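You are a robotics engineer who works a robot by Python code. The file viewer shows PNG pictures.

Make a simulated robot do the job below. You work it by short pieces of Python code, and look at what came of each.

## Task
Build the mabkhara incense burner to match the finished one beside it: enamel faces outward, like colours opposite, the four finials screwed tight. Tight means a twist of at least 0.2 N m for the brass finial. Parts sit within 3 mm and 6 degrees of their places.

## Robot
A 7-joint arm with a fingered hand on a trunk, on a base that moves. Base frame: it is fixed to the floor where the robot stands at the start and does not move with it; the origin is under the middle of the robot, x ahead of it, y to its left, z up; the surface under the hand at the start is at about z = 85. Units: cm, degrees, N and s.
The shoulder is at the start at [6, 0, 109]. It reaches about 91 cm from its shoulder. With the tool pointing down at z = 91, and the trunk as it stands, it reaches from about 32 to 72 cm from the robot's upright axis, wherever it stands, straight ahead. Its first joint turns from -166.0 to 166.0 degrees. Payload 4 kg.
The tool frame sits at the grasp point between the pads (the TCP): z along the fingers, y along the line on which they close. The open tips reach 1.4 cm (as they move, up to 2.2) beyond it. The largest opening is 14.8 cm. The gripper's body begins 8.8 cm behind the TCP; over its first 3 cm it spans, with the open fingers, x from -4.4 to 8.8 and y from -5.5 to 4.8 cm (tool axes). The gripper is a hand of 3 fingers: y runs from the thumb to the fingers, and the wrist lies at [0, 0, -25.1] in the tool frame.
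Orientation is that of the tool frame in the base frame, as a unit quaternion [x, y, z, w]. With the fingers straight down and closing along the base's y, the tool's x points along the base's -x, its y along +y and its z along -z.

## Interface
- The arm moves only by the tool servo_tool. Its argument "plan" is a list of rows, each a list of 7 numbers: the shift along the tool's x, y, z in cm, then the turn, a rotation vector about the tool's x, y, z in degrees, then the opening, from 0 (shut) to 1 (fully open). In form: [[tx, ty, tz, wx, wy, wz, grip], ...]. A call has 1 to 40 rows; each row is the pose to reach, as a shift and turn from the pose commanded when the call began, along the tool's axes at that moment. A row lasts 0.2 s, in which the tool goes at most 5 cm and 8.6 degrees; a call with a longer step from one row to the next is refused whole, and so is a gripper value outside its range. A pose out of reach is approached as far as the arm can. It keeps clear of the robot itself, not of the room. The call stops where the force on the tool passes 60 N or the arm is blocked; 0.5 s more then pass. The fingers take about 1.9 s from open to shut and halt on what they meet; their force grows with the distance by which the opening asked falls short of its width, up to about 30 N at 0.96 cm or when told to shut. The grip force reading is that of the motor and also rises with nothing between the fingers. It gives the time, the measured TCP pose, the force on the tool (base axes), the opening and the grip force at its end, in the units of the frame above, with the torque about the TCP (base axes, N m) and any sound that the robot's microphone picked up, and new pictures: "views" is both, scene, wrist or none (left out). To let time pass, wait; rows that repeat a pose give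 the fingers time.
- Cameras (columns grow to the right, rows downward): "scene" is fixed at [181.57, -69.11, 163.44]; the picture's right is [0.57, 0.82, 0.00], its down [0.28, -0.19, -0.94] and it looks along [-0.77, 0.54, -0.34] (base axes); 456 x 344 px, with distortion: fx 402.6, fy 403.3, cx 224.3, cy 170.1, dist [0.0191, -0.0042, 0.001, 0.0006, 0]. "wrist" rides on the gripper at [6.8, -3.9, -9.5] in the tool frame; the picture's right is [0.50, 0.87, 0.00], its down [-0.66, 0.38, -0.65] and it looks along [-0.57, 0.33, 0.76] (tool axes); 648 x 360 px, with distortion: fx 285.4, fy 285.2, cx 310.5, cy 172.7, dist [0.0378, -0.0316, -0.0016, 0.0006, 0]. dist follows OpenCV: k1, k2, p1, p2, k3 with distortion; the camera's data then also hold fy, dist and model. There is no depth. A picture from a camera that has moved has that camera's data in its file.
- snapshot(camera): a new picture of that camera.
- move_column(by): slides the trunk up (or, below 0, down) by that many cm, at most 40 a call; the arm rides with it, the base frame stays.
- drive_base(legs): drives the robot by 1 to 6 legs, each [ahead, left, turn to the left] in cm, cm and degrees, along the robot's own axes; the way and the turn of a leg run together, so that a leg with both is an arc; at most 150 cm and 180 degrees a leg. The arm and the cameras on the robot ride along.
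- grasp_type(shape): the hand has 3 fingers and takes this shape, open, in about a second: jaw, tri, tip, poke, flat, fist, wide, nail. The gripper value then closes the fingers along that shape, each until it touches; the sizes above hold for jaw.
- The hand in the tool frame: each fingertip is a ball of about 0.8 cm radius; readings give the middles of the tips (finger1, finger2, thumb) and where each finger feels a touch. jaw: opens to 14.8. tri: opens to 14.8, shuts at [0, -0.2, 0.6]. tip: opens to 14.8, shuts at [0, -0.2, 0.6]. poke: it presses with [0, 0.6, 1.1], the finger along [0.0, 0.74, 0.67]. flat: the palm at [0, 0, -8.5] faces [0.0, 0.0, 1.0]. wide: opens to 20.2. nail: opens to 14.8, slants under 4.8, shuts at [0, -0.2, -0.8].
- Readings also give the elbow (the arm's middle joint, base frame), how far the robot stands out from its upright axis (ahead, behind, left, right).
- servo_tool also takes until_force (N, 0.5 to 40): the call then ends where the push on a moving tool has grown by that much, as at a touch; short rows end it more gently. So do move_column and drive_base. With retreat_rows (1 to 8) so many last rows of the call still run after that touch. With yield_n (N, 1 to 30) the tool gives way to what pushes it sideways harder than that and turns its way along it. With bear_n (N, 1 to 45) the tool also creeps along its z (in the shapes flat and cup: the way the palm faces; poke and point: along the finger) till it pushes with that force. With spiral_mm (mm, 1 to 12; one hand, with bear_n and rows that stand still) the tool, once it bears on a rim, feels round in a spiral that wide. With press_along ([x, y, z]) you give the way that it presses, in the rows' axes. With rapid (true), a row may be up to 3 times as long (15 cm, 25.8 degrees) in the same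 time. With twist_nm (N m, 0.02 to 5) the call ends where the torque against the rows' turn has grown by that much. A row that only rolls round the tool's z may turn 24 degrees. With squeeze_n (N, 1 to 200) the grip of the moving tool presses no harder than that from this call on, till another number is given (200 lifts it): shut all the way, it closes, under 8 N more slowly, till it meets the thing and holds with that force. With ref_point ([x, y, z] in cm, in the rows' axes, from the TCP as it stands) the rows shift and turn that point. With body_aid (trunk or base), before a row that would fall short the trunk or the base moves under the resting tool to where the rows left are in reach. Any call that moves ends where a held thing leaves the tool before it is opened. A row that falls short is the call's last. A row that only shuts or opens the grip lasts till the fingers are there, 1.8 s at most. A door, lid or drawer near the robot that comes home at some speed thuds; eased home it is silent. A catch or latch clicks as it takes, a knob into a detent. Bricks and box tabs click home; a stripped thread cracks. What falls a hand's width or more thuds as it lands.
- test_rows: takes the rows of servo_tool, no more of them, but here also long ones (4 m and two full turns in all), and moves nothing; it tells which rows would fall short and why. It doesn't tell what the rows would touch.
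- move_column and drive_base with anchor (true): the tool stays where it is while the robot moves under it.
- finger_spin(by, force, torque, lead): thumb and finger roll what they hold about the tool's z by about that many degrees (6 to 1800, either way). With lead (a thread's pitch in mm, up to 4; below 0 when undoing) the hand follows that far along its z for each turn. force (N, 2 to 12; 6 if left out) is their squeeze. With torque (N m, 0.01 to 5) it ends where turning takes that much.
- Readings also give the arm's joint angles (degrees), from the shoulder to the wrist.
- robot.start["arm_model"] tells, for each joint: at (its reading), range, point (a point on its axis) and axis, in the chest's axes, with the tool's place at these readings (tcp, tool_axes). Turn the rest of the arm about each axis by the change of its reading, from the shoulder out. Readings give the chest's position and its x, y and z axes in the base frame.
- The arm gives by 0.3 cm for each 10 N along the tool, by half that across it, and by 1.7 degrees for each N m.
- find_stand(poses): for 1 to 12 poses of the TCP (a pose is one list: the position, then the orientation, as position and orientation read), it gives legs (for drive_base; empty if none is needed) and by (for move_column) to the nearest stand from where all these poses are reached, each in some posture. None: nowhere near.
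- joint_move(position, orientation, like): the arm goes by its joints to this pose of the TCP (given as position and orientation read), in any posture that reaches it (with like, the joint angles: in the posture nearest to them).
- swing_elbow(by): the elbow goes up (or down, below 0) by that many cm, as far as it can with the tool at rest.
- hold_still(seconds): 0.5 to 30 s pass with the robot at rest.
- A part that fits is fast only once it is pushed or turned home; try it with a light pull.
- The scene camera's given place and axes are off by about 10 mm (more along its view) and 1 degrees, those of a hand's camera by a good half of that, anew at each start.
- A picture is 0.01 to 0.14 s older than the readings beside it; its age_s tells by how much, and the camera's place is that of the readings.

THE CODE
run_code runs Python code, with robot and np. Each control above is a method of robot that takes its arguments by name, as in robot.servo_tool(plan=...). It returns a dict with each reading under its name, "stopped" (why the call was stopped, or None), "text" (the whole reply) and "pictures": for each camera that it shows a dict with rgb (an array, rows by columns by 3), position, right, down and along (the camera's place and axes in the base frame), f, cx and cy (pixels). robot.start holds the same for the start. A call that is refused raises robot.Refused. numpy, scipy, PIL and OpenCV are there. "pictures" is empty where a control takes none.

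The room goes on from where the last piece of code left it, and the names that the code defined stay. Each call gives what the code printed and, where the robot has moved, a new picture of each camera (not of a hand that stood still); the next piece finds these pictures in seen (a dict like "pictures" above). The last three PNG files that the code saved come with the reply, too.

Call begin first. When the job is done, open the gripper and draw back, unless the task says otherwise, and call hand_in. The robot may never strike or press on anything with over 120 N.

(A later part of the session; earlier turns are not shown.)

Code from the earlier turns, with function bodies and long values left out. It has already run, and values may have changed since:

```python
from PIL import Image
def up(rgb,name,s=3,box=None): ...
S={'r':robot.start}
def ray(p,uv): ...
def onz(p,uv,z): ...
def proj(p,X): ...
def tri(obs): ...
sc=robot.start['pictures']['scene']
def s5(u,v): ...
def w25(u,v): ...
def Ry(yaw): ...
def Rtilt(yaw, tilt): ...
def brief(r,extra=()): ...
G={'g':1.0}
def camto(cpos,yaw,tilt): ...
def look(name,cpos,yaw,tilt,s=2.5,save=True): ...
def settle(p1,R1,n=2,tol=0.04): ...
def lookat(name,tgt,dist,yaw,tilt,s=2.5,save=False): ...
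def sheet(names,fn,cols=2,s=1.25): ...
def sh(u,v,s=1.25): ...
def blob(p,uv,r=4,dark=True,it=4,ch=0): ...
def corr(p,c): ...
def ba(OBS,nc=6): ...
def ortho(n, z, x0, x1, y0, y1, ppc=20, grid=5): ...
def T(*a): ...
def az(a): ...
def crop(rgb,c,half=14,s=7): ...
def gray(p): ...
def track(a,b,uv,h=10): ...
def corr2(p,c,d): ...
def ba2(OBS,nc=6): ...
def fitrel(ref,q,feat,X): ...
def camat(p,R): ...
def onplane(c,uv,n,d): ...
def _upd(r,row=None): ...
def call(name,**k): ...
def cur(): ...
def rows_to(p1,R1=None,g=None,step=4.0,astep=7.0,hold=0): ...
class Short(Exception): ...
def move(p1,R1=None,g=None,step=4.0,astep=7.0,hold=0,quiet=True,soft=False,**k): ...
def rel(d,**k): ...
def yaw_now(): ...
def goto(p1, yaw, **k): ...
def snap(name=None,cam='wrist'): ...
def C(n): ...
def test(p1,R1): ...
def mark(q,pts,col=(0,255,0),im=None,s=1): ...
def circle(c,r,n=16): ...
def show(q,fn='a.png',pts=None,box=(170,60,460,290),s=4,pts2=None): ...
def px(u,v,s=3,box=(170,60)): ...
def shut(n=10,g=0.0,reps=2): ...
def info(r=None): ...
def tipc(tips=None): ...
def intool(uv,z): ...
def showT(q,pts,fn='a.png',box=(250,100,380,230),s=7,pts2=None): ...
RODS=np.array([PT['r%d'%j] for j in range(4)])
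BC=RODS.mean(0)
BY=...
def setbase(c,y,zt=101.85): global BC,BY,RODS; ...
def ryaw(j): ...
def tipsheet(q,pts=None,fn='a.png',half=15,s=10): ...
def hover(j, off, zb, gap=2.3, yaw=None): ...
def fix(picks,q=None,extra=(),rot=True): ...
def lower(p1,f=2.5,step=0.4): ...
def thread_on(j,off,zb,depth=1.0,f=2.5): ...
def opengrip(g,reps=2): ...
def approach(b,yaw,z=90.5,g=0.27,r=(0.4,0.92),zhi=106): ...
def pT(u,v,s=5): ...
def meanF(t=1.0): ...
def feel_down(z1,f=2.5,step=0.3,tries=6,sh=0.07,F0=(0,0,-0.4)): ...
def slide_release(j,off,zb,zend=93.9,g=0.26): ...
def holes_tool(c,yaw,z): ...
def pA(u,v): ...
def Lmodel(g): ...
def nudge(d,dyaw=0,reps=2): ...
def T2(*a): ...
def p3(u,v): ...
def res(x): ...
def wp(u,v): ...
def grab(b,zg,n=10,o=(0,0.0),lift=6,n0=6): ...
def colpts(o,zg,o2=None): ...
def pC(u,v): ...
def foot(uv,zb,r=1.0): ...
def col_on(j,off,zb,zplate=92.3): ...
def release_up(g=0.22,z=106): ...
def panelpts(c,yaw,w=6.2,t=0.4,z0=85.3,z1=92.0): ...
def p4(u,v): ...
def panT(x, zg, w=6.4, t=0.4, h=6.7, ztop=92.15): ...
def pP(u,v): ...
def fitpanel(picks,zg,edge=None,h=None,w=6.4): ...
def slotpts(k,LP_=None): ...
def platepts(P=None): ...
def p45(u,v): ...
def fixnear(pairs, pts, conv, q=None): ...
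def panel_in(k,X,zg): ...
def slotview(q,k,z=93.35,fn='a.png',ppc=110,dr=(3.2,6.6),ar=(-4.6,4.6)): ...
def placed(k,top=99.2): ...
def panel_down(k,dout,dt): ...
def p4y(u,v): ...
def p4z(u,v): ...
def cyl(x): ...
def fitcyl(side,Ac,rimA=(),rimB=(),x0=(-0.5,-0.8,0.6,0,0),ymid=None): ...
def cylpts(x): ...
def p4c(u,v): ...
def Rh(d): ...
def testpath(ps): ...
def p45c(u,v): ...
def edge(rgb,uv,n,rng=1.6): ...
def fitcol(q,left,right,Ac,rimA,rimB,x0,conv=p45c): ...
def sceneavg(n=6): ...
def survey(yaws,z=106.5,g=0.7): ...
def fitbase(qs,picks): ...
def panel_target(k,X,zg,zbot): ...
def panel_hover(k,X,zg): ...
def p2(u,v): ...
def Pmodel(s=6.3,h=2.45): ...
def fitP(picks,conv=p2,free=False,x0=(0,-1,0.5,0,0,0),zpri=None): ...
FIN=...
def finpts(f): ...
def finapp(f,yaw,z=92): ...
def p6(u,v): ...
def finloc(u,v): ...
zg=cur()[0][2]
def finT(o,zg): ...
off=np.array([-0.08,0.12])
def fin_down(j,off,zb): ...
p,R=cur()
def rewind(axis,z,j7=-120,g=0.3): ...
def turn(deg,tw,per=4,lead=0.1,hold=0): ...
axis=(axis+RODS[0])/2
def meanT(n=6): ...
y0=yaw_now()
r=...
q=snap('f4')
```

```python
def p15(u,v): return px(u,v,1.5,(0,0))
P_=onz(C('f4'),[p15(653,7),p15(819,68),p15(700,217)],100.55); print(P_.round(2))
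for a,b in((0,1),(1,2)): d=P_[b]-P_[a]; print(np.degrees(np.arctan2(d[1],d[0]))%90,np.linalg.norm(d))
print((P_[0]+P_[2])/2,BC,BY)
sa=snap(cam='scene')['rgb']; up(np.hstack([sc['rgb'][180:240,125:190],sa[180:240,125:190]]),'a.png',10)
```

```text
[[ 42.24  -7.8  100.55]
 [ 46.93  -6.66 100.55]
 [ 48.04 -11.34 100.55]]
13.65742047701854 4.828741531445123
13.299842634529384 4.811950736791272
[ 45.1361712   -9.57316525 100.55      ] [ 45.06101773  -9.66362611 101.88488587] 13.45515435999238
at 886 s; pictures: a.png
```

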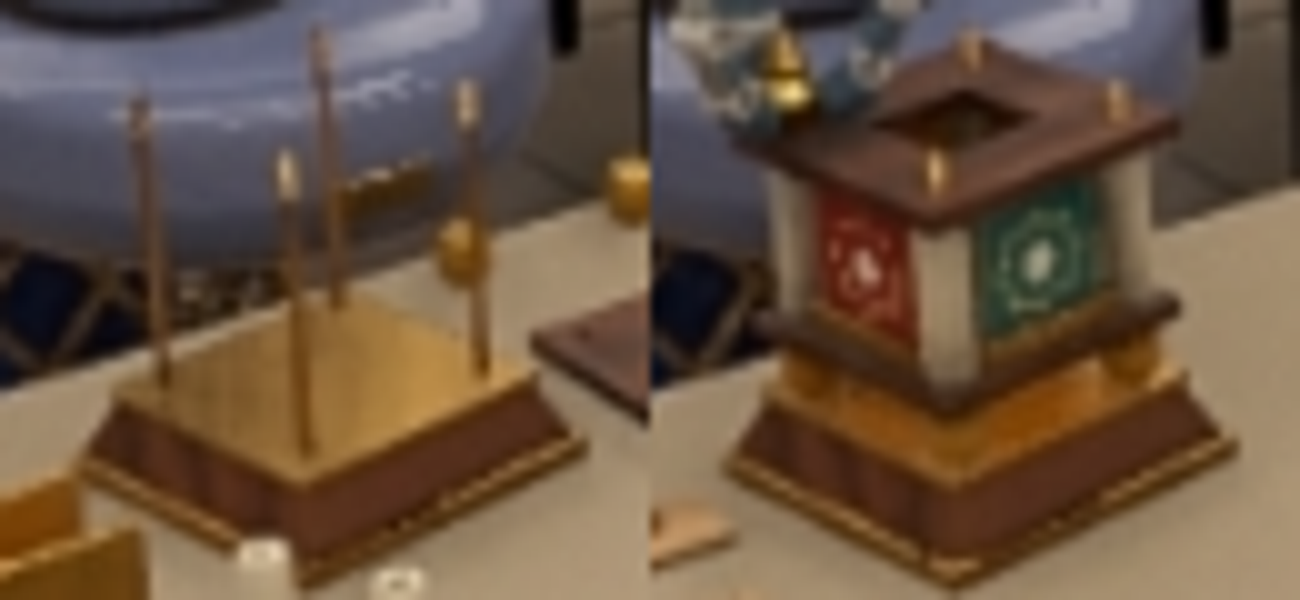

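```python
shut(28,reps=3); print(meanT()[0].round(3),S['r']['grip_force'])
for i in range(12):
    r=call('servo_tool',plan=[[0,0,0,0,0,1.5,0],[0,0,0,0,0,3,0],[0,0,0,0,0,3,0]])
    Tm_,Fm,sd=meanT(6); print(round(y0-yaw_now(),1),Tm_.round(3),Fm.round(1),round(sd,3),r['grip_force'],[l for l in r['text'].split('\n') if 'ound' in l or 'hear' in l or 'crack' in l])
    if Tm_[2]>0.275: break
q=snap('f4'); show(q,box=(0,0,648,360),s=1.5)
```

```text
[0.023 0.008 0.23 ] 27.6
32.3 [ 0.022 -0.015  0.227] [1.7 2.1 0.4] 0.027 28.1 []
35.4 [ 0.032 -0.002  0.232] [1.7 2.6 0.1] 0.021 27.8 []
38.5 [0.03  0.038 0.26 ] [2.1 2.7 0. ] 0.029 27.9 []
41.3 [0.03  0.013 0.233] [ 0.3  4.  -0.2] 0.018 28.5 []
44.6 [0.033 0.025 0.255] [ 2.4  4.3 -0.2] 0.019 27.8 []
47.3 [0.035 0.01  0.255] [1.2 2.  0.2] 0.024 28.1 []
50.7 [0.018 0.023 0.273] [ 1.2  2.2 -0.4] 0.014 28.2 []
53.4 [0.035 0.043 0.273] [-0.7  0.3 -0.3] 0.022 28.0 []
56.2 [0.042 0.015 0.293] [0.7 2.7 0.2] 0.021 28.2 []
at 937 s; pictures: scene, wrist, a.png
```

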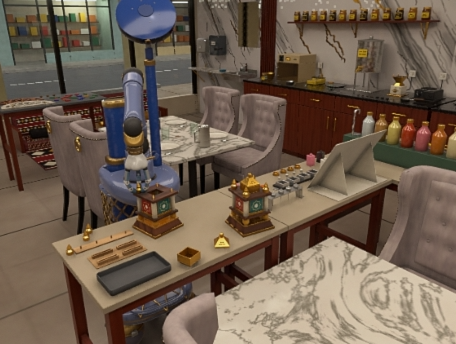

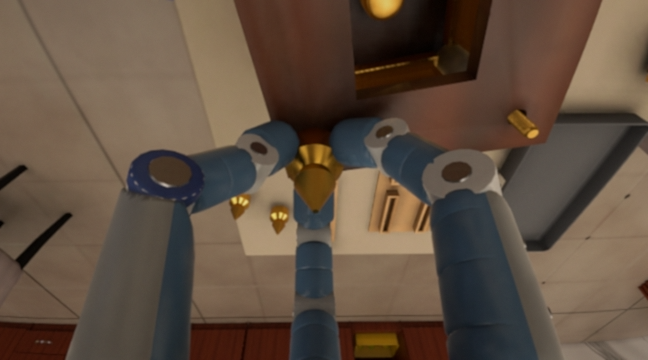

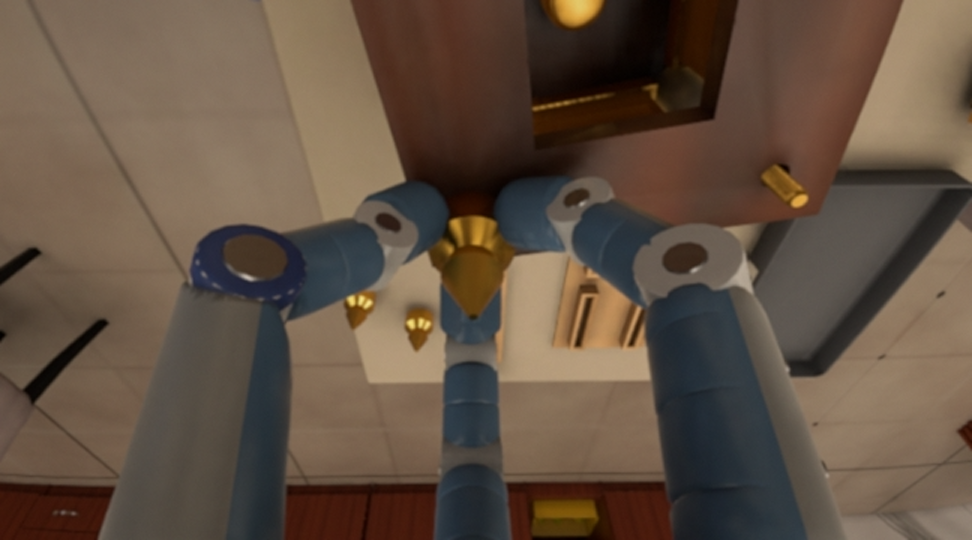

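```python
def fin_release():
    opengrip(0.3,3); info(); p=cur()[0]
    r=move([p[0],p[1],109],None,step=1.5,until_force=4); assert not r['stopped']
fin_release()
finapp(FIN['B'],-58)
```

```text
p [ 41.61 -15.23 102.42] F [0.31, 0.73, -0.58] T [0.02, 0.05, 0.02] w 4.43 gf 0.1 tips [[2.71, 1.41, 0.52], [-2.57, 1.52, 0.52], [-0.06, -3.09, 0.61]] stop None {}
p [ 38.46 -37.23  92.05] F [0.0, -0.05, -0.57] T [0.01, 0.01, 0.01] w 4.17 gf 0.2 tips [[2.49, 1.38, 0.55], [-2.5, 1.43, 0.56], [0.04, -2.92, 0.62]] stop None {}
[40.9, 35.0, -11.0, 94.7, 8.3, 51.3, -87.5]
at 946 s; pictures: scene, wrist, a.png
```

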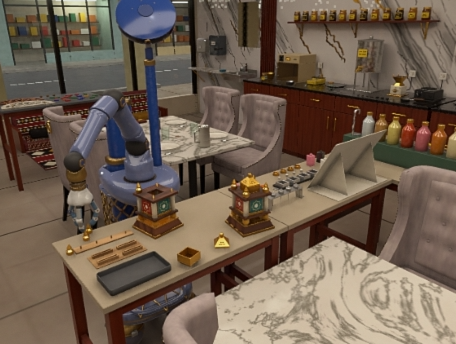

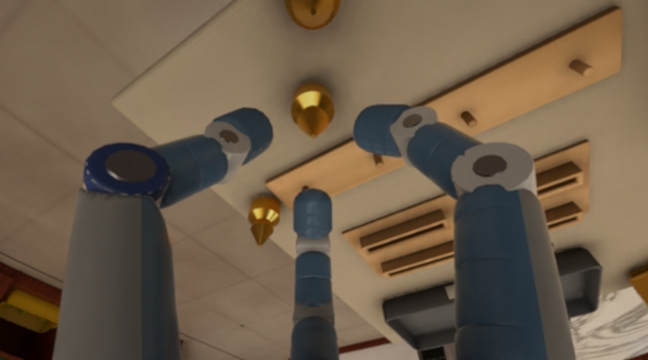

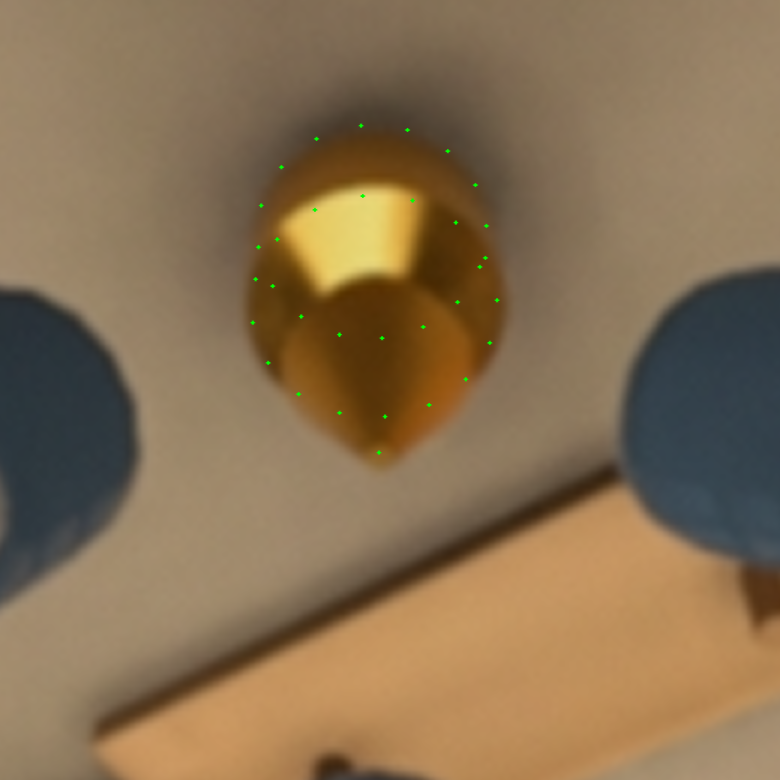

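```python
def fin_pick(b0,ap,j):
    b=(finloc(*b0)+onz(C('g0'),[p6(*ap)],89.15)[0])/2; print(b)
    zg=grab(b,86.8,n=10,lift=6); o=tipc()[0]; print(o,zg)
    c=cur()[0]; move([c[0]-1,c[1]+2,109.5],None)
    q=hover(j,o,zg-85.05,gap=3.0)
    showT(q,finT(o,zg),'b.png',box=(260,100,370,240),s=5); return zg,o
zg,o=fin_pick((374,127),(380,463),2)
```

```text
[ 38.631003   -37.17917193  87.075     ]
p [ 38.7  -37.26  86.91] F [0.05, -0.14, 0.0] T [-0.02, 0.01, -0.01] w 2.1 gf 9.7 tips [[1.63, 0.88, 0.64], [-1.46, 0.86, 0.54], [0.0, -1.73, 0.61]] stop None {'touch': [[1.14, 0.59, 0.56], [-1.06, 0.57, 0.64], [0.07, -1.28, 0.63]]}
p [ 38.74 -37.2   93.01] F [-0.41, 0.21, 0.15] T [0.07, 0.01, 0.01] w 2.1 gf 10.3 tips [[1.63, 0.88, 0.64], [-1.46, 0.86, 0.54], [0.0, -1.73, 0.61]] stop None {'touch': [[1.1, 0.61, 0.6], [-1.16, 0.59, 0.53], [0.0, -1.35, 0.62]]}
[0.09045311 0.0274948 ] 86.91447064514227
p [ 48.28  -4.05 106.78] F [-0.27, 0.26, -0.76] T [0.03, 0.0, -0.01] w 2.12 gf 10.3 tips [[1.44, 0.83, 0.62], [-1.46, 0.86, 0.54], [0.0, -1.73, 0.61]] stop None {'touch': [[1.07, 0.57, 0.6], [-1.06, 0.56, 0.54], [0.06, -1.39, 0.62]]}
at 960 s; pictures: scene, wrist, a.png, b.png
```

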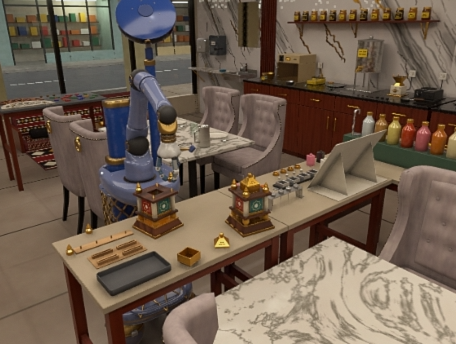

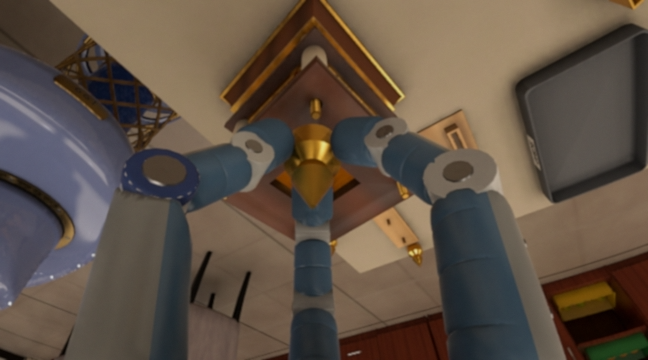

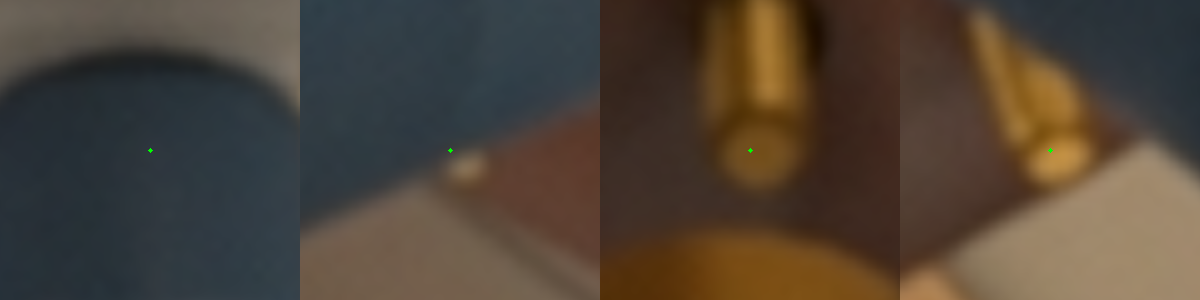

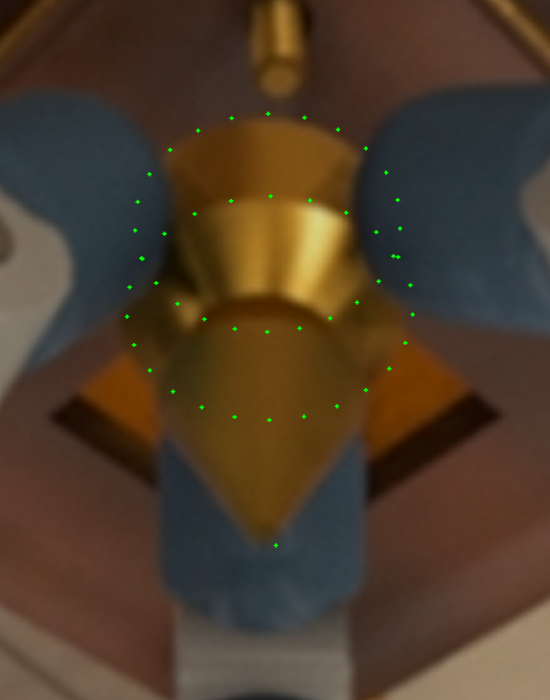

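```python
fix({1:(463,167),2:(760,155),3:(1056,162)})
off=np.array([0.035,-0.01]); zb=zg-85.05
F0=fin_down(2,off,zb)
dep=RODS[2][2]-(cur()[0][2]-zb); assert dep>0.7
def spin(by):
    r=call('finger_spin',by=by,lead=1.0,torque=0.1,force=6)
    print({k:r.get(k) for k in('fingers rolled','strokes','stopped','position','torque','joint angles')},r['text'].split('\n')[-1]); return r
r=spin(1200)
q=snap('f2'); showT(q,finT([0,0],zg),'b.png',box=(260,100,370,240),s=5)
```

```text
fix [-0.03  0.08 -0.04  0.02 -0.04 -0.03] res [-0.4 -0.7  0.1  0.7  0.3 -0.3]
F0 [-0.08  0.15 -0.8 ]
  stop z [ 48.6   -4.19 103.23] F [-1.11  0.23 -0.11]
  stop z [ 48.57  -4.18 102.81] F [-2.77 -0.49  1.34]
  stop z [ 48.54  -4.17 102.79] F [-0.49 -0.34  2.33]
rod depth in finial 0.9593565200660237 False
{'fingers rolled': 1050.0, 'strokes': 7, 'stopped': None, 'position': [48.55, -4.14, 102.63], 'torque': [-0.01, 0.02, -0.01], 'joint angles': [-49.8, 38.0, -77.8, 104.1, 39.9, 71.2, 172.2]} strokes: 7
at 1033 s; pictures: scene, wrist, b.png
```

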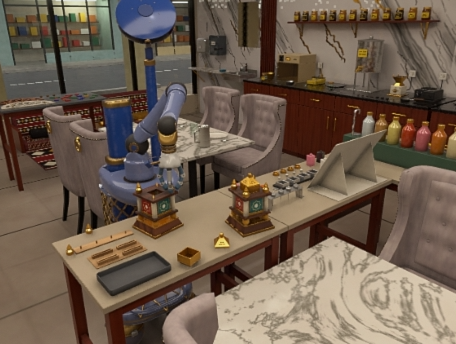

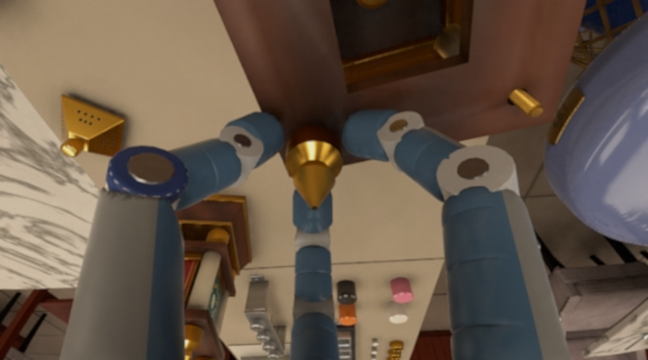

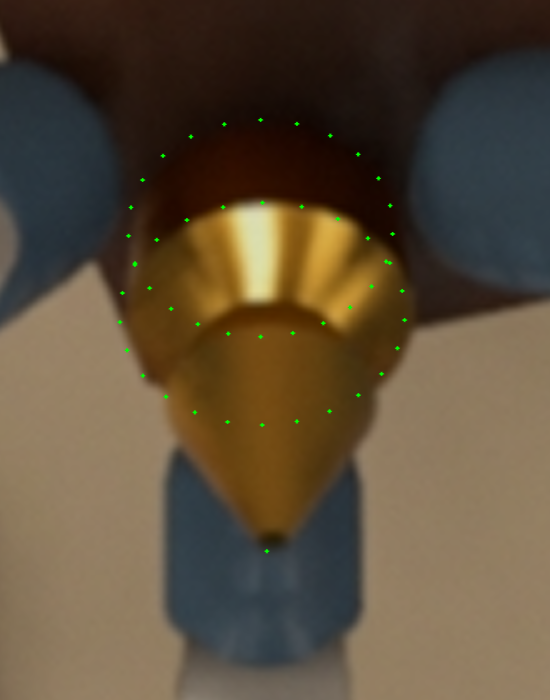

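```python
def tighten(goal=0.275):
    shut(24,reps=4); y0=yaw_now(); Tz=meanT(4)[0][2]; log=[]
    for i in range(30):
        if S['r']['joint angles'][6]>150: return None
        st=8 if Tz<0.2 else 5
        r=call('servo_tool',plan=[[0,0,0,0,0,st/2,0],[0,0,0,0,0,st,0],[0,0,0,0,0,st,0]])
        Tm_,Fm,sd=meanT(5 if Tz<0.22 else 10); Tz=Tm_[2]; log.append((round((y0-yaw_now()+20)%360-20),round(float(Tz),3),round(float(np.linalg.norm(Fm)),1)))
        ex=[l for l in r['text'].split('\n') if 'ound' in l or 'hear' in l or 'crack' in l]
        if ex: print(ex)
        if Tz>goal: break
    print(log); return Tz
def screw(axis,z,nmax=6):
    for i in range(nmax):
        opengrip(0.27,2); rewind(axis,z,j7=-140,g=0.27)
        if i==0: call('swing_elbow',by=10); move([axis[0],axis[1],z],Ry(yaw_now()),hold=1)
        shut(6,reps=3); shut(10,reps=3); F=meanF(0.6)
        r=turn(min(280,140-S['r']['joint angles'][6]),0.1,per=8)
        if r['stopped']:
            T_=meanT(4)[0][2]; print('T',T_,'F at grip',F); return True
        z-=0.07
    return False
axis=(cur()[0]+cur()[1].apply([0.04,0.06,0])+RODS[2])/2; print(axis,RODS[2])
ok=screw(axis,102.55); print(ok,S['r']['elbow'],S['r']['joint angles'])
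q=snap('f2'); showT(q,finT([0,0],zg),'b.png',box=(260,100,370,240),s=5)
```

```text
[ 48.45880061  -4.12156773 102.24305704] [ 48.46441111  -4.11953796 101.88488587]
turned -110.5 T [-0.01, -0.03, 0.05] F [0.4, -5.0, 0.0] gf 9.8 J7 119.6 | None []
turned 152.3 T [-0.01, 0.03, 0.1] F [-1.8, -0.5, -0.9] gf 10.2 J7 24.2 | stopped in row 20: the torque grew by the amount asked; the commanded pose is now the measured one []
T 0.0825 F at grip [ 0.65 -2.07  0.27]
True [19.76, 4.44, 140.08] [-27.4, 19.7, -40.3, 104.2, 14.6, 61.2, 24.3]
at 1076 s; pictures: scene, wrist, b.png
```

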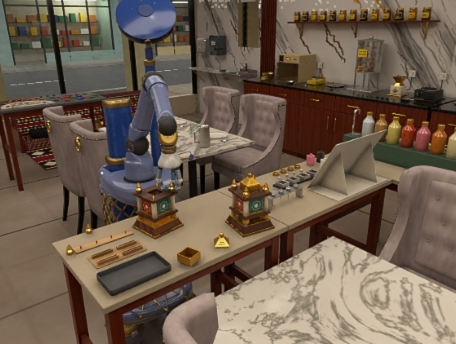

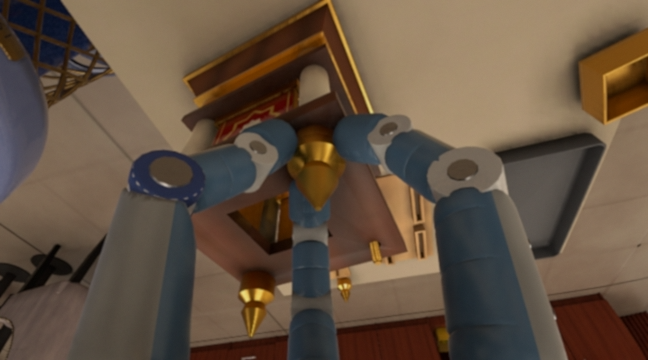

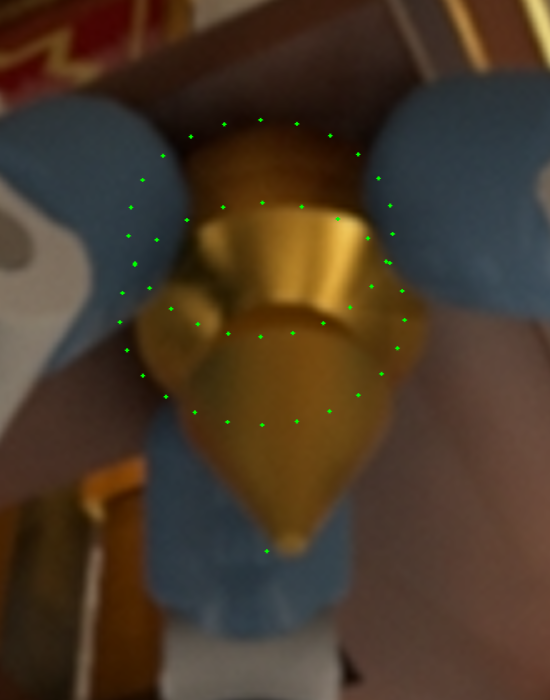

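```python
def null(Fm,k=0.025,thr=1.2):
    l=np.hypot(Fm[0],Fm[1])
    if l>thr: nudge([Fm[0]*k,Fm[1]*k,0],reps=1)
def tighten(goal=0.275):
    shut(10,reps=3); null(meanF(0.8)); shut(24,reps=4); y0=yaw_now(); T_,Fm,_=meanT(4); Tz=T_[2]; log=[]
    for i in range(30):
        if S['r']['joint angles'][6]>150: print('J7',log); return None
        null(Fm); st=8 if Tz<0.2 else 5
        r=call('servo_tool',plan=[[0,0,0,0,0,st/2,0],[0,0,0,0,0,st,0],[0,0,0,0,0,st,0]])
        Tm_,Fm,sd=meanT(5 if Tz<0.22 else 10); Tz=Tm_[2]; log.append((round((y0-yaw_now()+20)%360-20),round(float(Tz),3),round(float(np.linalg.norm(Fm)),1)))
        ex=[l for l in r['text'].split('\n') if 'ound' in l or 'hear' in l or 'crack' in l]
        if ex: print(ex)
        if Tz>goal: break
    print(log); return Tz
opengrip(0.27,2); q=snap('f2'); i1=showT(q,finT([0,0],zg),None,box=(260,100,370,240),s=4)
call('servo_tool',plan=[[0.06,0.12,0,0,0,0,0.27]]*2); axis=cur()[0]; print(axis)
rewind(axis,102.42,j7=-60,g=0.27); q=snap('f3'); i2=showT(q,finT([0,0],zg),None,box=(260,100,370,240),s=4)
shut(6,reps=3); print(tighten())
q=snap('f4'); i3=showT(q,finT([0,0],zg),None,box=(260,100,370,240),s=4)
Image.fromarray(np.hstack([i1,i2,i3])).save('b.png')
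```

```text
[ 48.4850718   -4.17608825 102.4120616 ]
[(8, 0.036, 3.8), (16, 0.142, 1.9), (24, 0.14, 2.6), (31, 0.17, 1.1), (40, 0.18, 2.6), (48, 0.21, 0.8), (52, 0.222, 1.3), (58, 0.234, 3.8), (63, 0.233, 4.4), (68, 0.248, 4.0), (72, 0.273, 2.6), (77, 0.272, 2.7), (83, 0.278, 1.1)]
0.2780000000000001
at 1167 s; pictures: scene, wrist, b.png
```

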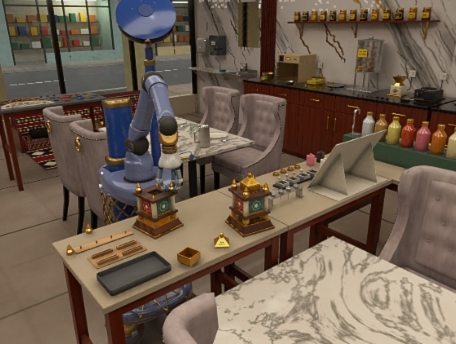

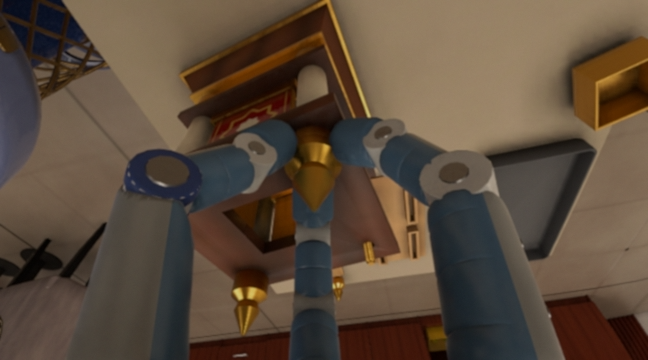

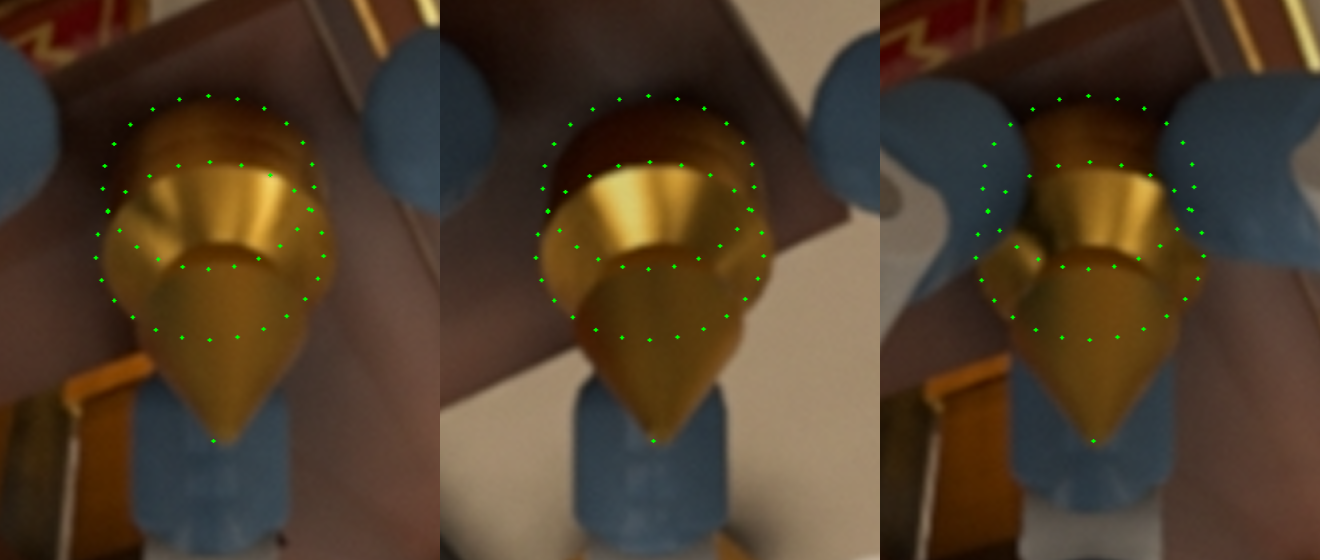

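```python
fin_release()
finapp(FIN['C'],-58)
```

```text
p [ 48.46  -4.08 102.49] F [-0.1, -0.23, -0.89] T [0.0, -0.02, 0.0] w 4.38 gf 0.1 tips [[2.58, 1.53, 0.62], [-2.59, 1.55, 0.62], [0.08, -3.03, 0.55]] stop None {}
p [ 33.34 -34.48  92.  ] F [0.1, -0.4, -0.17] T [0.0, -0.02, -0.01] w 4.0 gf 0.1 tips [[2.45, 1.41, 0.52], [-2.57, 1.46, 0.62], [0.01, -2.9, 0.58]] stop None {}
[23.5, 31.8, -35.8, 108.0, 24.9, 48.1, -104.2]
at 1177 s; pictures: scene, wrist, a.png
```

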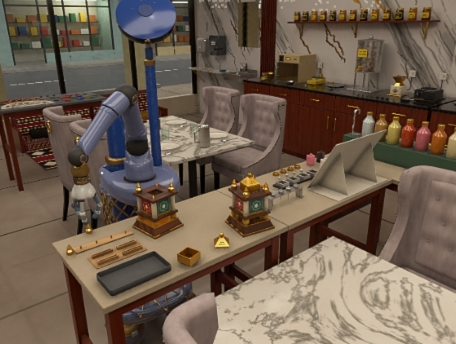

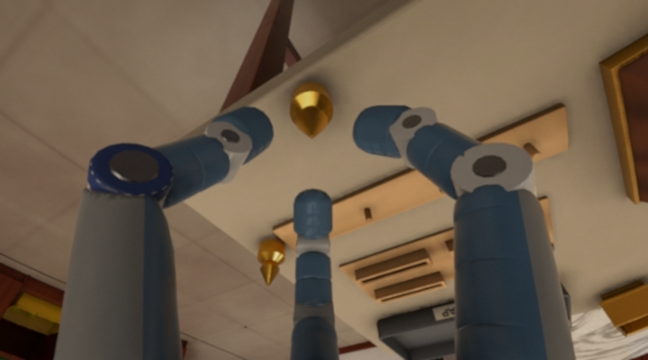

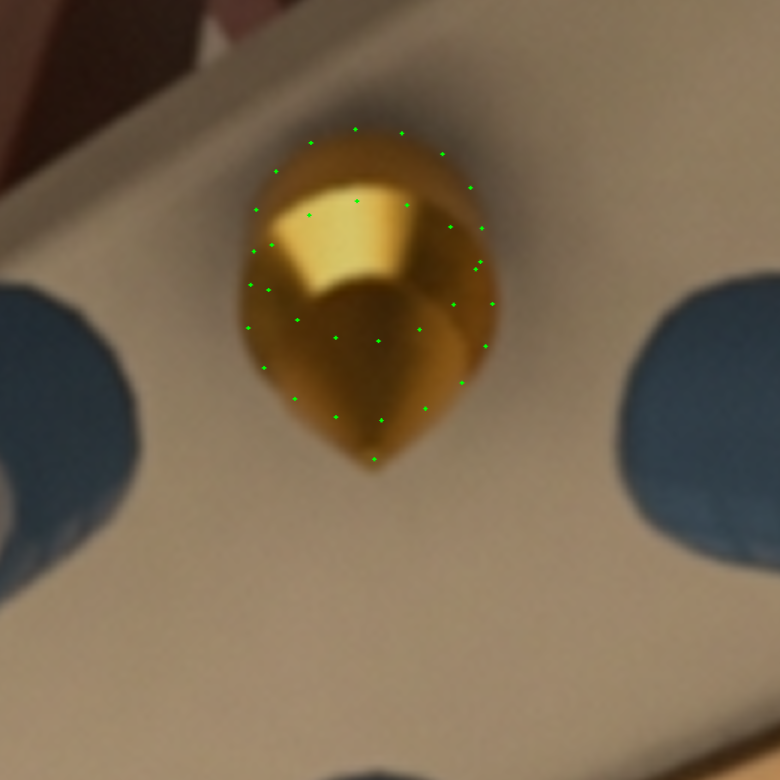

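```python
zg,o=fin_pick((368,127),(374,466),1)
```

```text
[ 33.5101403  -34.48565372  87.075     ]
p [ 33.62 -34.54  86.96] F [-0.05, -0.07, 0.08] T [0.06, -0.02, -0.02] w 1.96 gf 8.0 tips [[1.6, 0.89, 0.48], [-1.59, 0.89, 0.52], [-0.03, -1.68, 0.56]] stop None {'touch': [[1.06, 0.6, 0.59], [-1.05, 0.71, 0.51], [0.03, -1.27, 0.53]]}
p [ 33.61 -34.45  92.94] F [-0.33, 0.07, -0.47] T [-0.02, 0.03, -0.01] w 1.9 gf 10.3 tips [[1.6, 0.89, 0.48], [-1.55, 1.0, 0.59], [-0.03, -1.68, 0.56]] stop None {'touch': [[1.1, 0.69, 0.61], [-1.14, 0.77, 0.57], [0.01, -1.12, 0.57]]}
[-0.00431189  0.10561415] 86.95790920911584
p [ 39.39  -6.38 106.73] F [-0.15, 0.25, -0.94] T [0.0, 0.04, -0.01] w 1.9 gf 9.9 tips [[1.6, 0.89, 0.48], [-1.57, 0.9, 0.55], [-0.03, -1.68, 0.56]] stop None {'touch': [[1.08, 0.6, 0.58], [-1.27, 0.76, 0.63], [-0.06, -1.18, 0.52]]}
at 1189 s; pictures: scene, wrist, a.png, b.png
```

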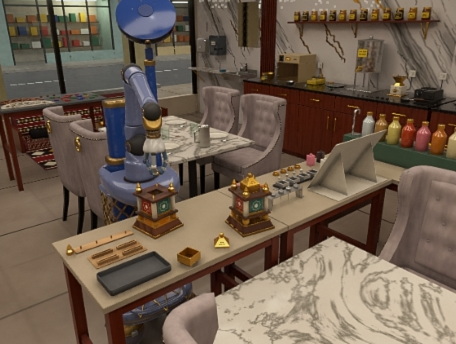

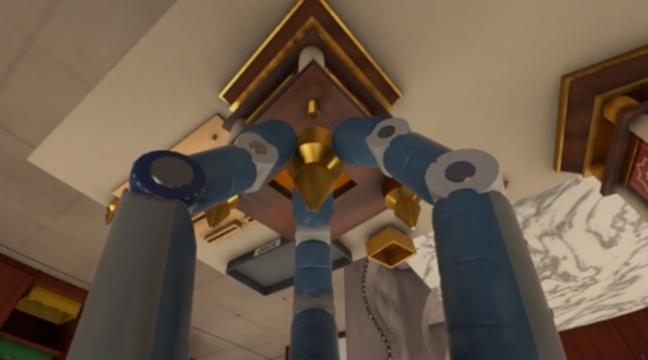

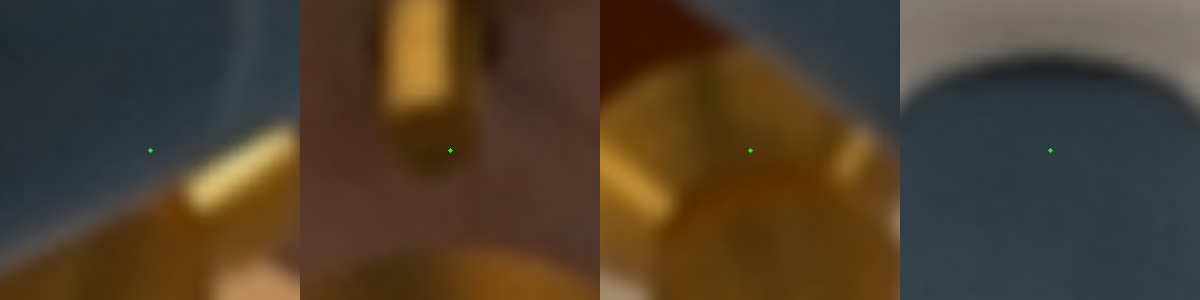

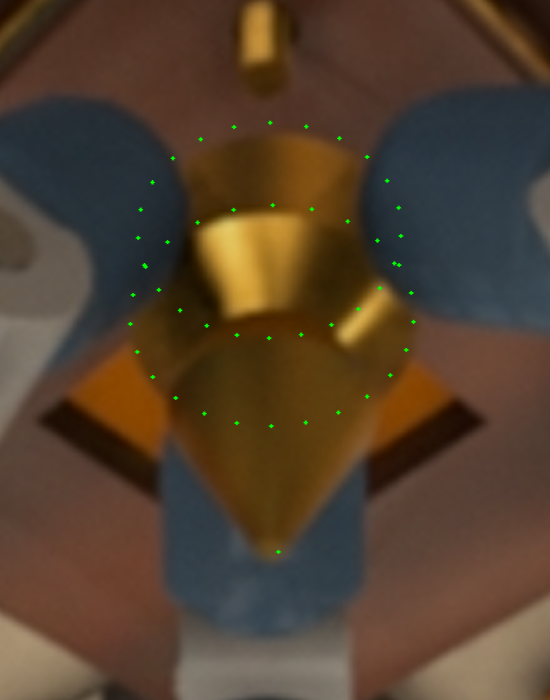

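```python
def turn2(deg,tw=0.1,per=7.5):
    n=int(np.ceil(deg/per)); R0_=cur()[1]; o=tipc()[0]
    rows=[[0,0,float(0.1*deg*(i+1)/n/360),0,0,float(deg*(i+1)/n),G['g']] for i in range(n)]
    r=call('servo_tool',plan=rows,twist_nm=tw,ref_point=[float(o[0]),float(o[1]),0])
    return r,float(np.degrees((R0_.inv()*cur()[1]).as_rotvec()[2]))
def screw(j,first=True,nmax=8):
    tot=0; z0=cur()[0][2]; axes=[]
    for i in range(nmax):
        if i or not first:
            opengrip(0.27,2); rewind(np.mean(axes,0) if axes else RODS[j],max(102.4,z0-tot/3600),j7=-140,g=0.27)
            shut(6,reps=3); shut(8,reps=3)
        log=[]
        while S['r']['joint angles'][6]<110:
            F=meanF(0.6); null(F); log.append(round(float(np.hypot(F[0],F[1])),1))
            axes.append(cur()[0]+cur()[1].apply(np.r_[tipc()[0],0]))
            r,d=turn2(min(90,145-S['r']['joint angles'][6])); tot+=d
            if r['stopped']:
                T_=meanT(5)[0][2]; print('stop at',round(tot),'T',round(T_,3),'z',cur()[0][2].round(2),r['stopped'])
                if tot>900 and T_>0.05: return np.mean(axes,0)
                if T_>0.05: return None
        print(i,round(tot),log,'Fz',F[2],'z',cur()[0][2].round(2))
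    return None
fix({1:(432,143)})
off=np.array([-0.04,0.11]); zb=1.86
F0=fin_down(1,off,zb)
dep=RODS[1][2]-(cur()[0][2]-zb); assert dep>0.7
axis=screw(1); print(axis,RODS[1])
q=snap('f2'); showT(q,finT([0,0],86.9),'b.png',box=(260,100,370,240),s=4)
```

```text
fix [ 0.09  0.06  0.    0.   -0.   -0.  ] res [0. 0.]
F0 [ 0.09 -0.06 -0.67]
  stop z [ 39.5   -6.33 103.52] F [-0.89  0.09  1.69]
  stop z [ 39.54  -6.35 103.63] F [-1.19  0.26  0.94]
  stop z [ 39.47  -6.38 102.86] F [-0.86  0.35 -1.15]
  stop z [ 39.42  -6.38 102.83] F [1.56 1.13 1.57]
rod depth in finial 0.9123408258748498 False
0 180 [2.4, 2.0] Fz 0.85 z 102.72
1 450 [1.7, 2.6, 4.8] Fz 0.02 z 102.59
2 721 [0.5, 1.0, 2.9] Fz 0.35 z 102.61
3 991 [1.2, 0.4, 2.2] Fz 0.04 z 102.71
4 1261 [0.8, 1.9, 0.3] Fz 0.42 z 102.33
5 1531 [0.5, 2.8, 0.6] Fz 0.56 z 102.26
stop at 1571 T 0.148 z 102.31 stopped in row 6: the torque grew by the amount asked; the commanded pose is now the measured one
[ 39.57348446  -6.31512345 102.60341298] [ 39.51692957  -6.26023273 101.88488587]
at 1347 s; pictures: scene, wrist, b.png
```

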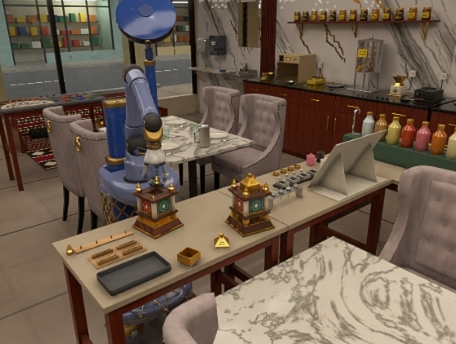

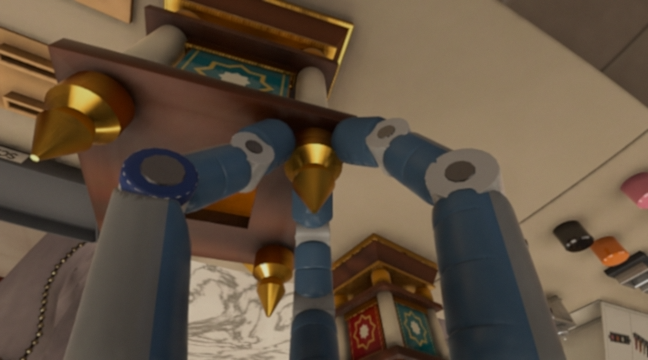

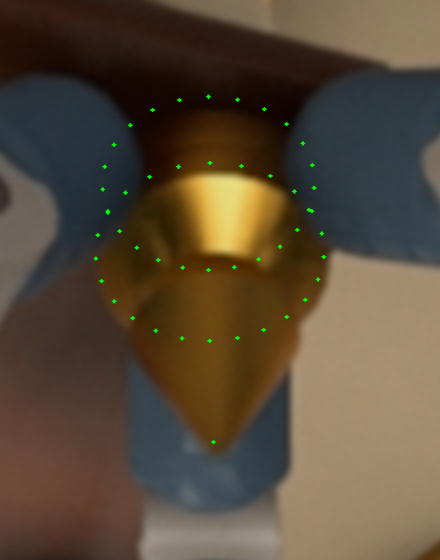

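```python
Tz=tighten(); assert Tz is not None and Tz>0.26
fin_release()
def finapp(f,yaw,z=92,g=0.28):
    goto([f[0],f[1],107],yaw,g=g,soft=True); move([f[0],f[1],z+3],Ry(yaw)); move([f[0],f[1],z],Ry(yaw),hold=2,step=1.5)
    q=snap('g0'); show(q,pts=finpts(f),box=(250,60,380,190),s=6); info(); print(S['r']['joint angles'])
move([43,-30,109.5],None)
finapp(FIN['A'],-112,g=0.26)
Image.fromarray(ortho('g0',85.6,40,51,-50,-40,60,grid=1)).save('b.png')
```

```text
[(8, 0.17, 0.6), (16, 0.188, 0.3), (24, 0.222, 0.4), (28, 0.237, 0.7), (34, 0.244, 3.0), (39, 0.256, 0.6), (44, 0.264, 0.5), (49, 0.305, 2.7)]
p [ 39.51  -6.19 102.21] F [0.7, -0.42, 0.38] T [0.0, 0.01, -0.01] w 4.64 gf 0.0 tips [[2.62, 1.57, 0.69], [-2.51, 1.46, 0.6], [0.03, -2.97, 0.47]] stop None {}
p [ 45.25 -45.55  92.  ] F [0.07, -0.43, -0.18] T [-0.04, -0.02, -0.03] w 3.8 gf 0.1 tips [[2.45, 1.39, 0.55], [-2.37, 1.35, 0.65], [0.02, -2.73, 0.56]] stop None {}
[36.8, 54.9, -25.6, 61.0, 22.4, 68.4, -38.7]
at 1388 s; pictures: scene, wrist, a.png, b.png
```

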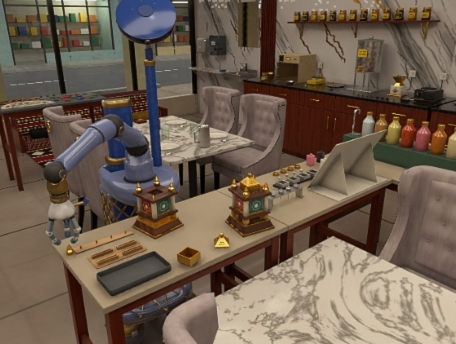

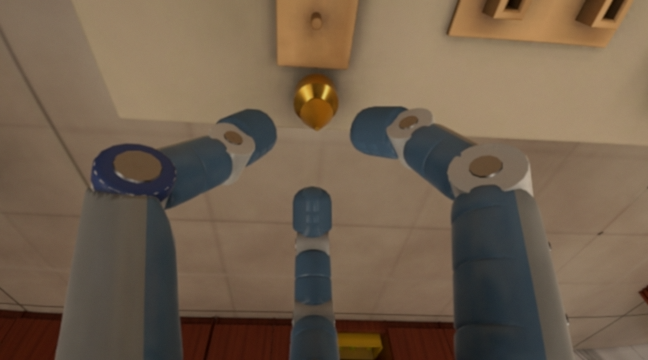

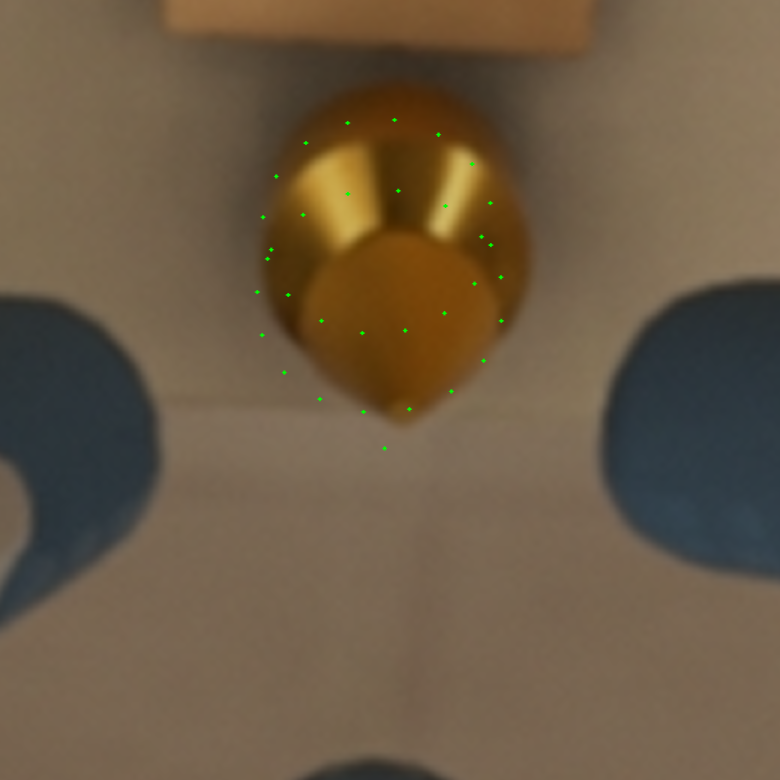

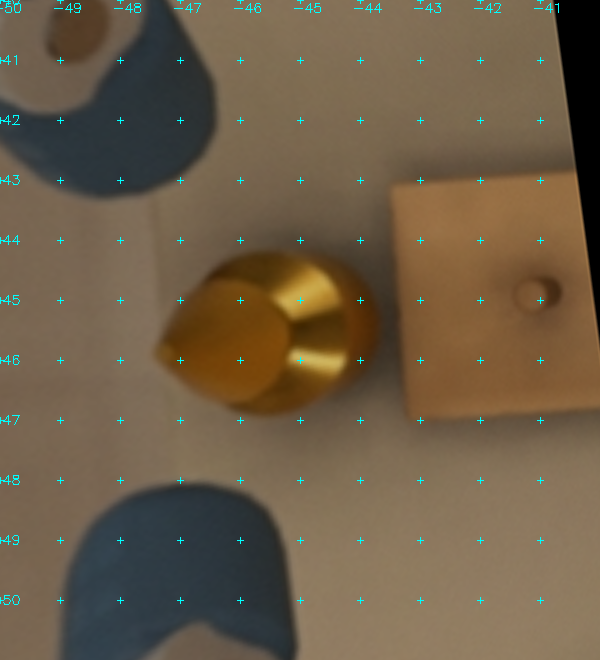

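```python
b=(finloc(398,81)+onz(C('g0'),[p6(401,420)],89.15)[0])/2; print(b)
zg=grab(b+[0,-0.12,0],86.9,n=10,lift=6); o=tipc()[0]; print(o,zg)
c=cur()[0]; move([43,-38,103],None); move([44,-28,109.5],None)
q=hover(3,o,zg-85.05,gap=3.0)
showT(q,finT(o,zg),'b.png',box=(260,100,370,240),s=5)
```

```text
[ 45.53337642 -45.17829591  87.075     ]
p [ 45.51 -45.13  87.03] F [0.06, -0.1, 0.06] T [0.01, 0.0, 0.01] w 2.35 gf 7.2 tips [[1.65, 1.03, 0.45], [-1.48, 0.82, 0.51], [-0.05, -1.9, 0.57]] stop None {'touch': [[1.16, 0.7, 0.45], [-1.06, 0.57, 0.56], [0.03, -1.32, 0.42]]}
p [ 45.53 -45.09  92.88] F [-0.55, 0.06, -0.38] T [0.03, -0.05, 0.0] w 2.27 gf 10.5 tips [[1.6, 0.99, 0.47], [-1.48, 0.82, 0.51], [0.04, -1.78, 0.47]] stop None {'touch': [[1.18, 0.71, 0.49], [-1.0, 0.63, 0.58], [-0.03, -1.33, 0.55]]}
[0.10967313 0.00503968] 87.02818209927968
p [ 50.53 -12.99 106.82] F [0.12, -0.29, -0.91] T [-0.01, -0.01, 0.02] w 2.33 gf 10.1 tips [[1.6, 0.99, 0.47], [-1.47, 0.78, 0.63], [0.04, -1.78, 0.47]] stop None {'touch': [[1.21, 0.67, 0.47], [-0.98, 0.58, 0.64], [0.04, -1.29, 0.48]]}
at 1404 s; pictures: scene, wrist, a.png, b.png
```

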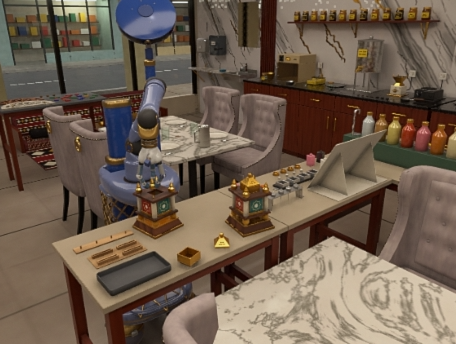

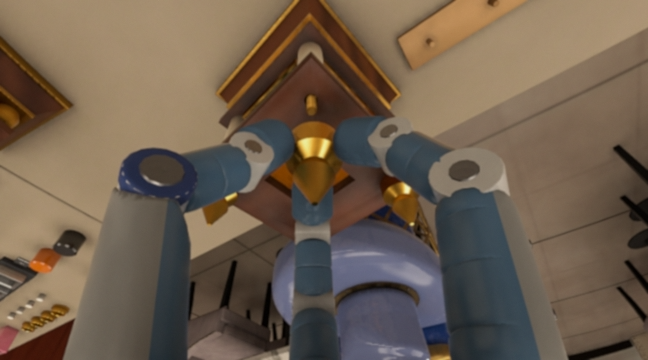

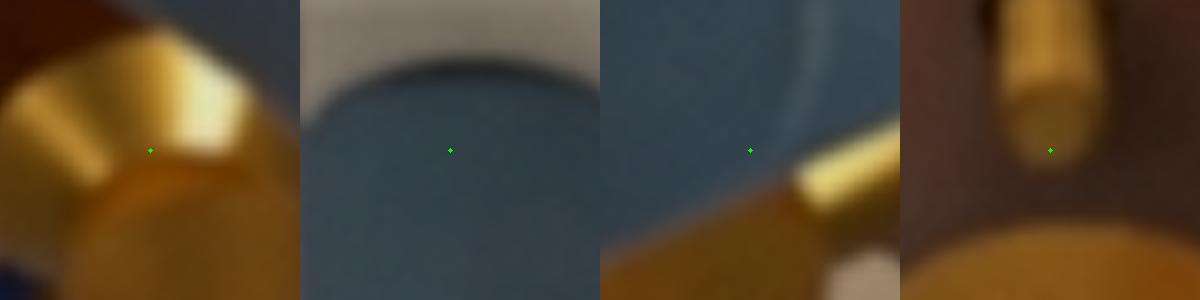

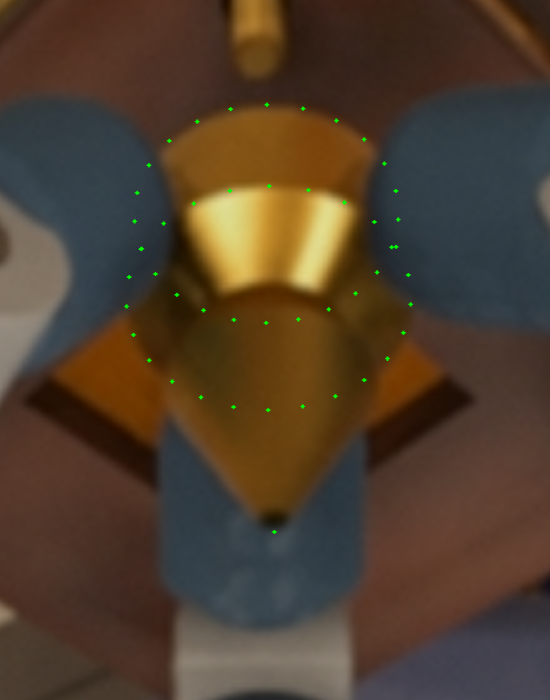

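```python
fix({3:(1050,136)})
off=np.array([0.11,0.02]); zb=1.96
F0=fin_down(3,off,zb)
dep=RODS[3][2]-(cur()[0][2]-zb); assert dep>0.7
nudge([0,0,0.1]); shut(8,reps=2)
for i in range(3):
    o=tipc()[0]; r=call('servo_tool',plan=[[0,0,0,0,0,-7.5*(k+1),0] for k in range(12)],ref_point=[float(o[0]),float(o[1]),0],twist_nm=0.12)
    F=meanF(0.6); null(F); print(r['joint angles'][6],F,r['stopped'])
r=move(cur()[0]-[0,0,0.5],None,step=0.1,until_force=2.0); info()
axis=screw(3); print(axis,RODS[3])
q=snap('f2'); showT(q,finT([0,0],86.9),'b.png',box=(260,100,370,240),s=4)
```

```text
fix [-0.07  0.05  0.    0.    0.   -0.  ] res [0. 0.]
F0 [-0.32  0.17 -0.63]
  stop z [ 50.5  -13.11 102.99] F [-0.19 -0.84  1.05]
  stop z [ 50.5  -13.11 102.97] F [ 0.01 -0.33  1.68]
rod depth in finial 0.8748858749237485 False
87.6 [-1.69 -1.61  2.32] stopped in row 6: the torque grew by the amount asked; the commanded pose is now the measured one
4.9 [ 1.98 -1.26  9.52] None
-78.6 [-1.77 -1.99 12.26] None
p [ 50.73 -13.04 103.61] F [1.9, -1.1, 4.3] T [-0.01, -0.01, 0.02] w 2.03 gf 4.9 tips [[1.46, 0.67, 0.46], [-1.22, 0.68, 0.46], [0.07, -1.59, 0.48]] stop stopped in row 3: the force on the tool changed by as much as was asked; the commanded pose now lies on the row's line, as far along as the tool got {'touch': [[1.04, 0.46, 0.93], [-0.96, 0.52, 0.91], [-0.06, -1.1, 0.94]]}
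0 236 [1.1, 1.0, 0.5] Fz 5.69 z 103.56
1 506 [1.1, 0.6, 2.0] Fz 3.52 z 103.68
2 776 [0.7, 2.7, 2.6] Fz 3.05 z 103.62
3 1046 [0.7, 2.8, 0.5] Fz 0.33 z 103.37
4 1316 [0.7, 3.1, 2.9] Fz 3.35 z 103.27
5 1585 [1.1, 3.0, 1.5] Fz 3.23 z 103.41
stop at 1673 T 0.05 z 103.26 stopped in row 12: the torque grew by the amount asked; the commanded pose is now the measured one
6 1853 [0.9, 1.0, 2.7] Fz 0.62 z 103.26
stop at 1912 T 0.102 z 103.33 stopped in row 9: the torque grew by the amount asked; the commanded pose is now the measured one
[ 50.65681639 -13.14591812 103.44687076] [ 50.60510588 -13.06701949 101.88488587]
at 1604 s; pictures: scene, wrist, b.png
```

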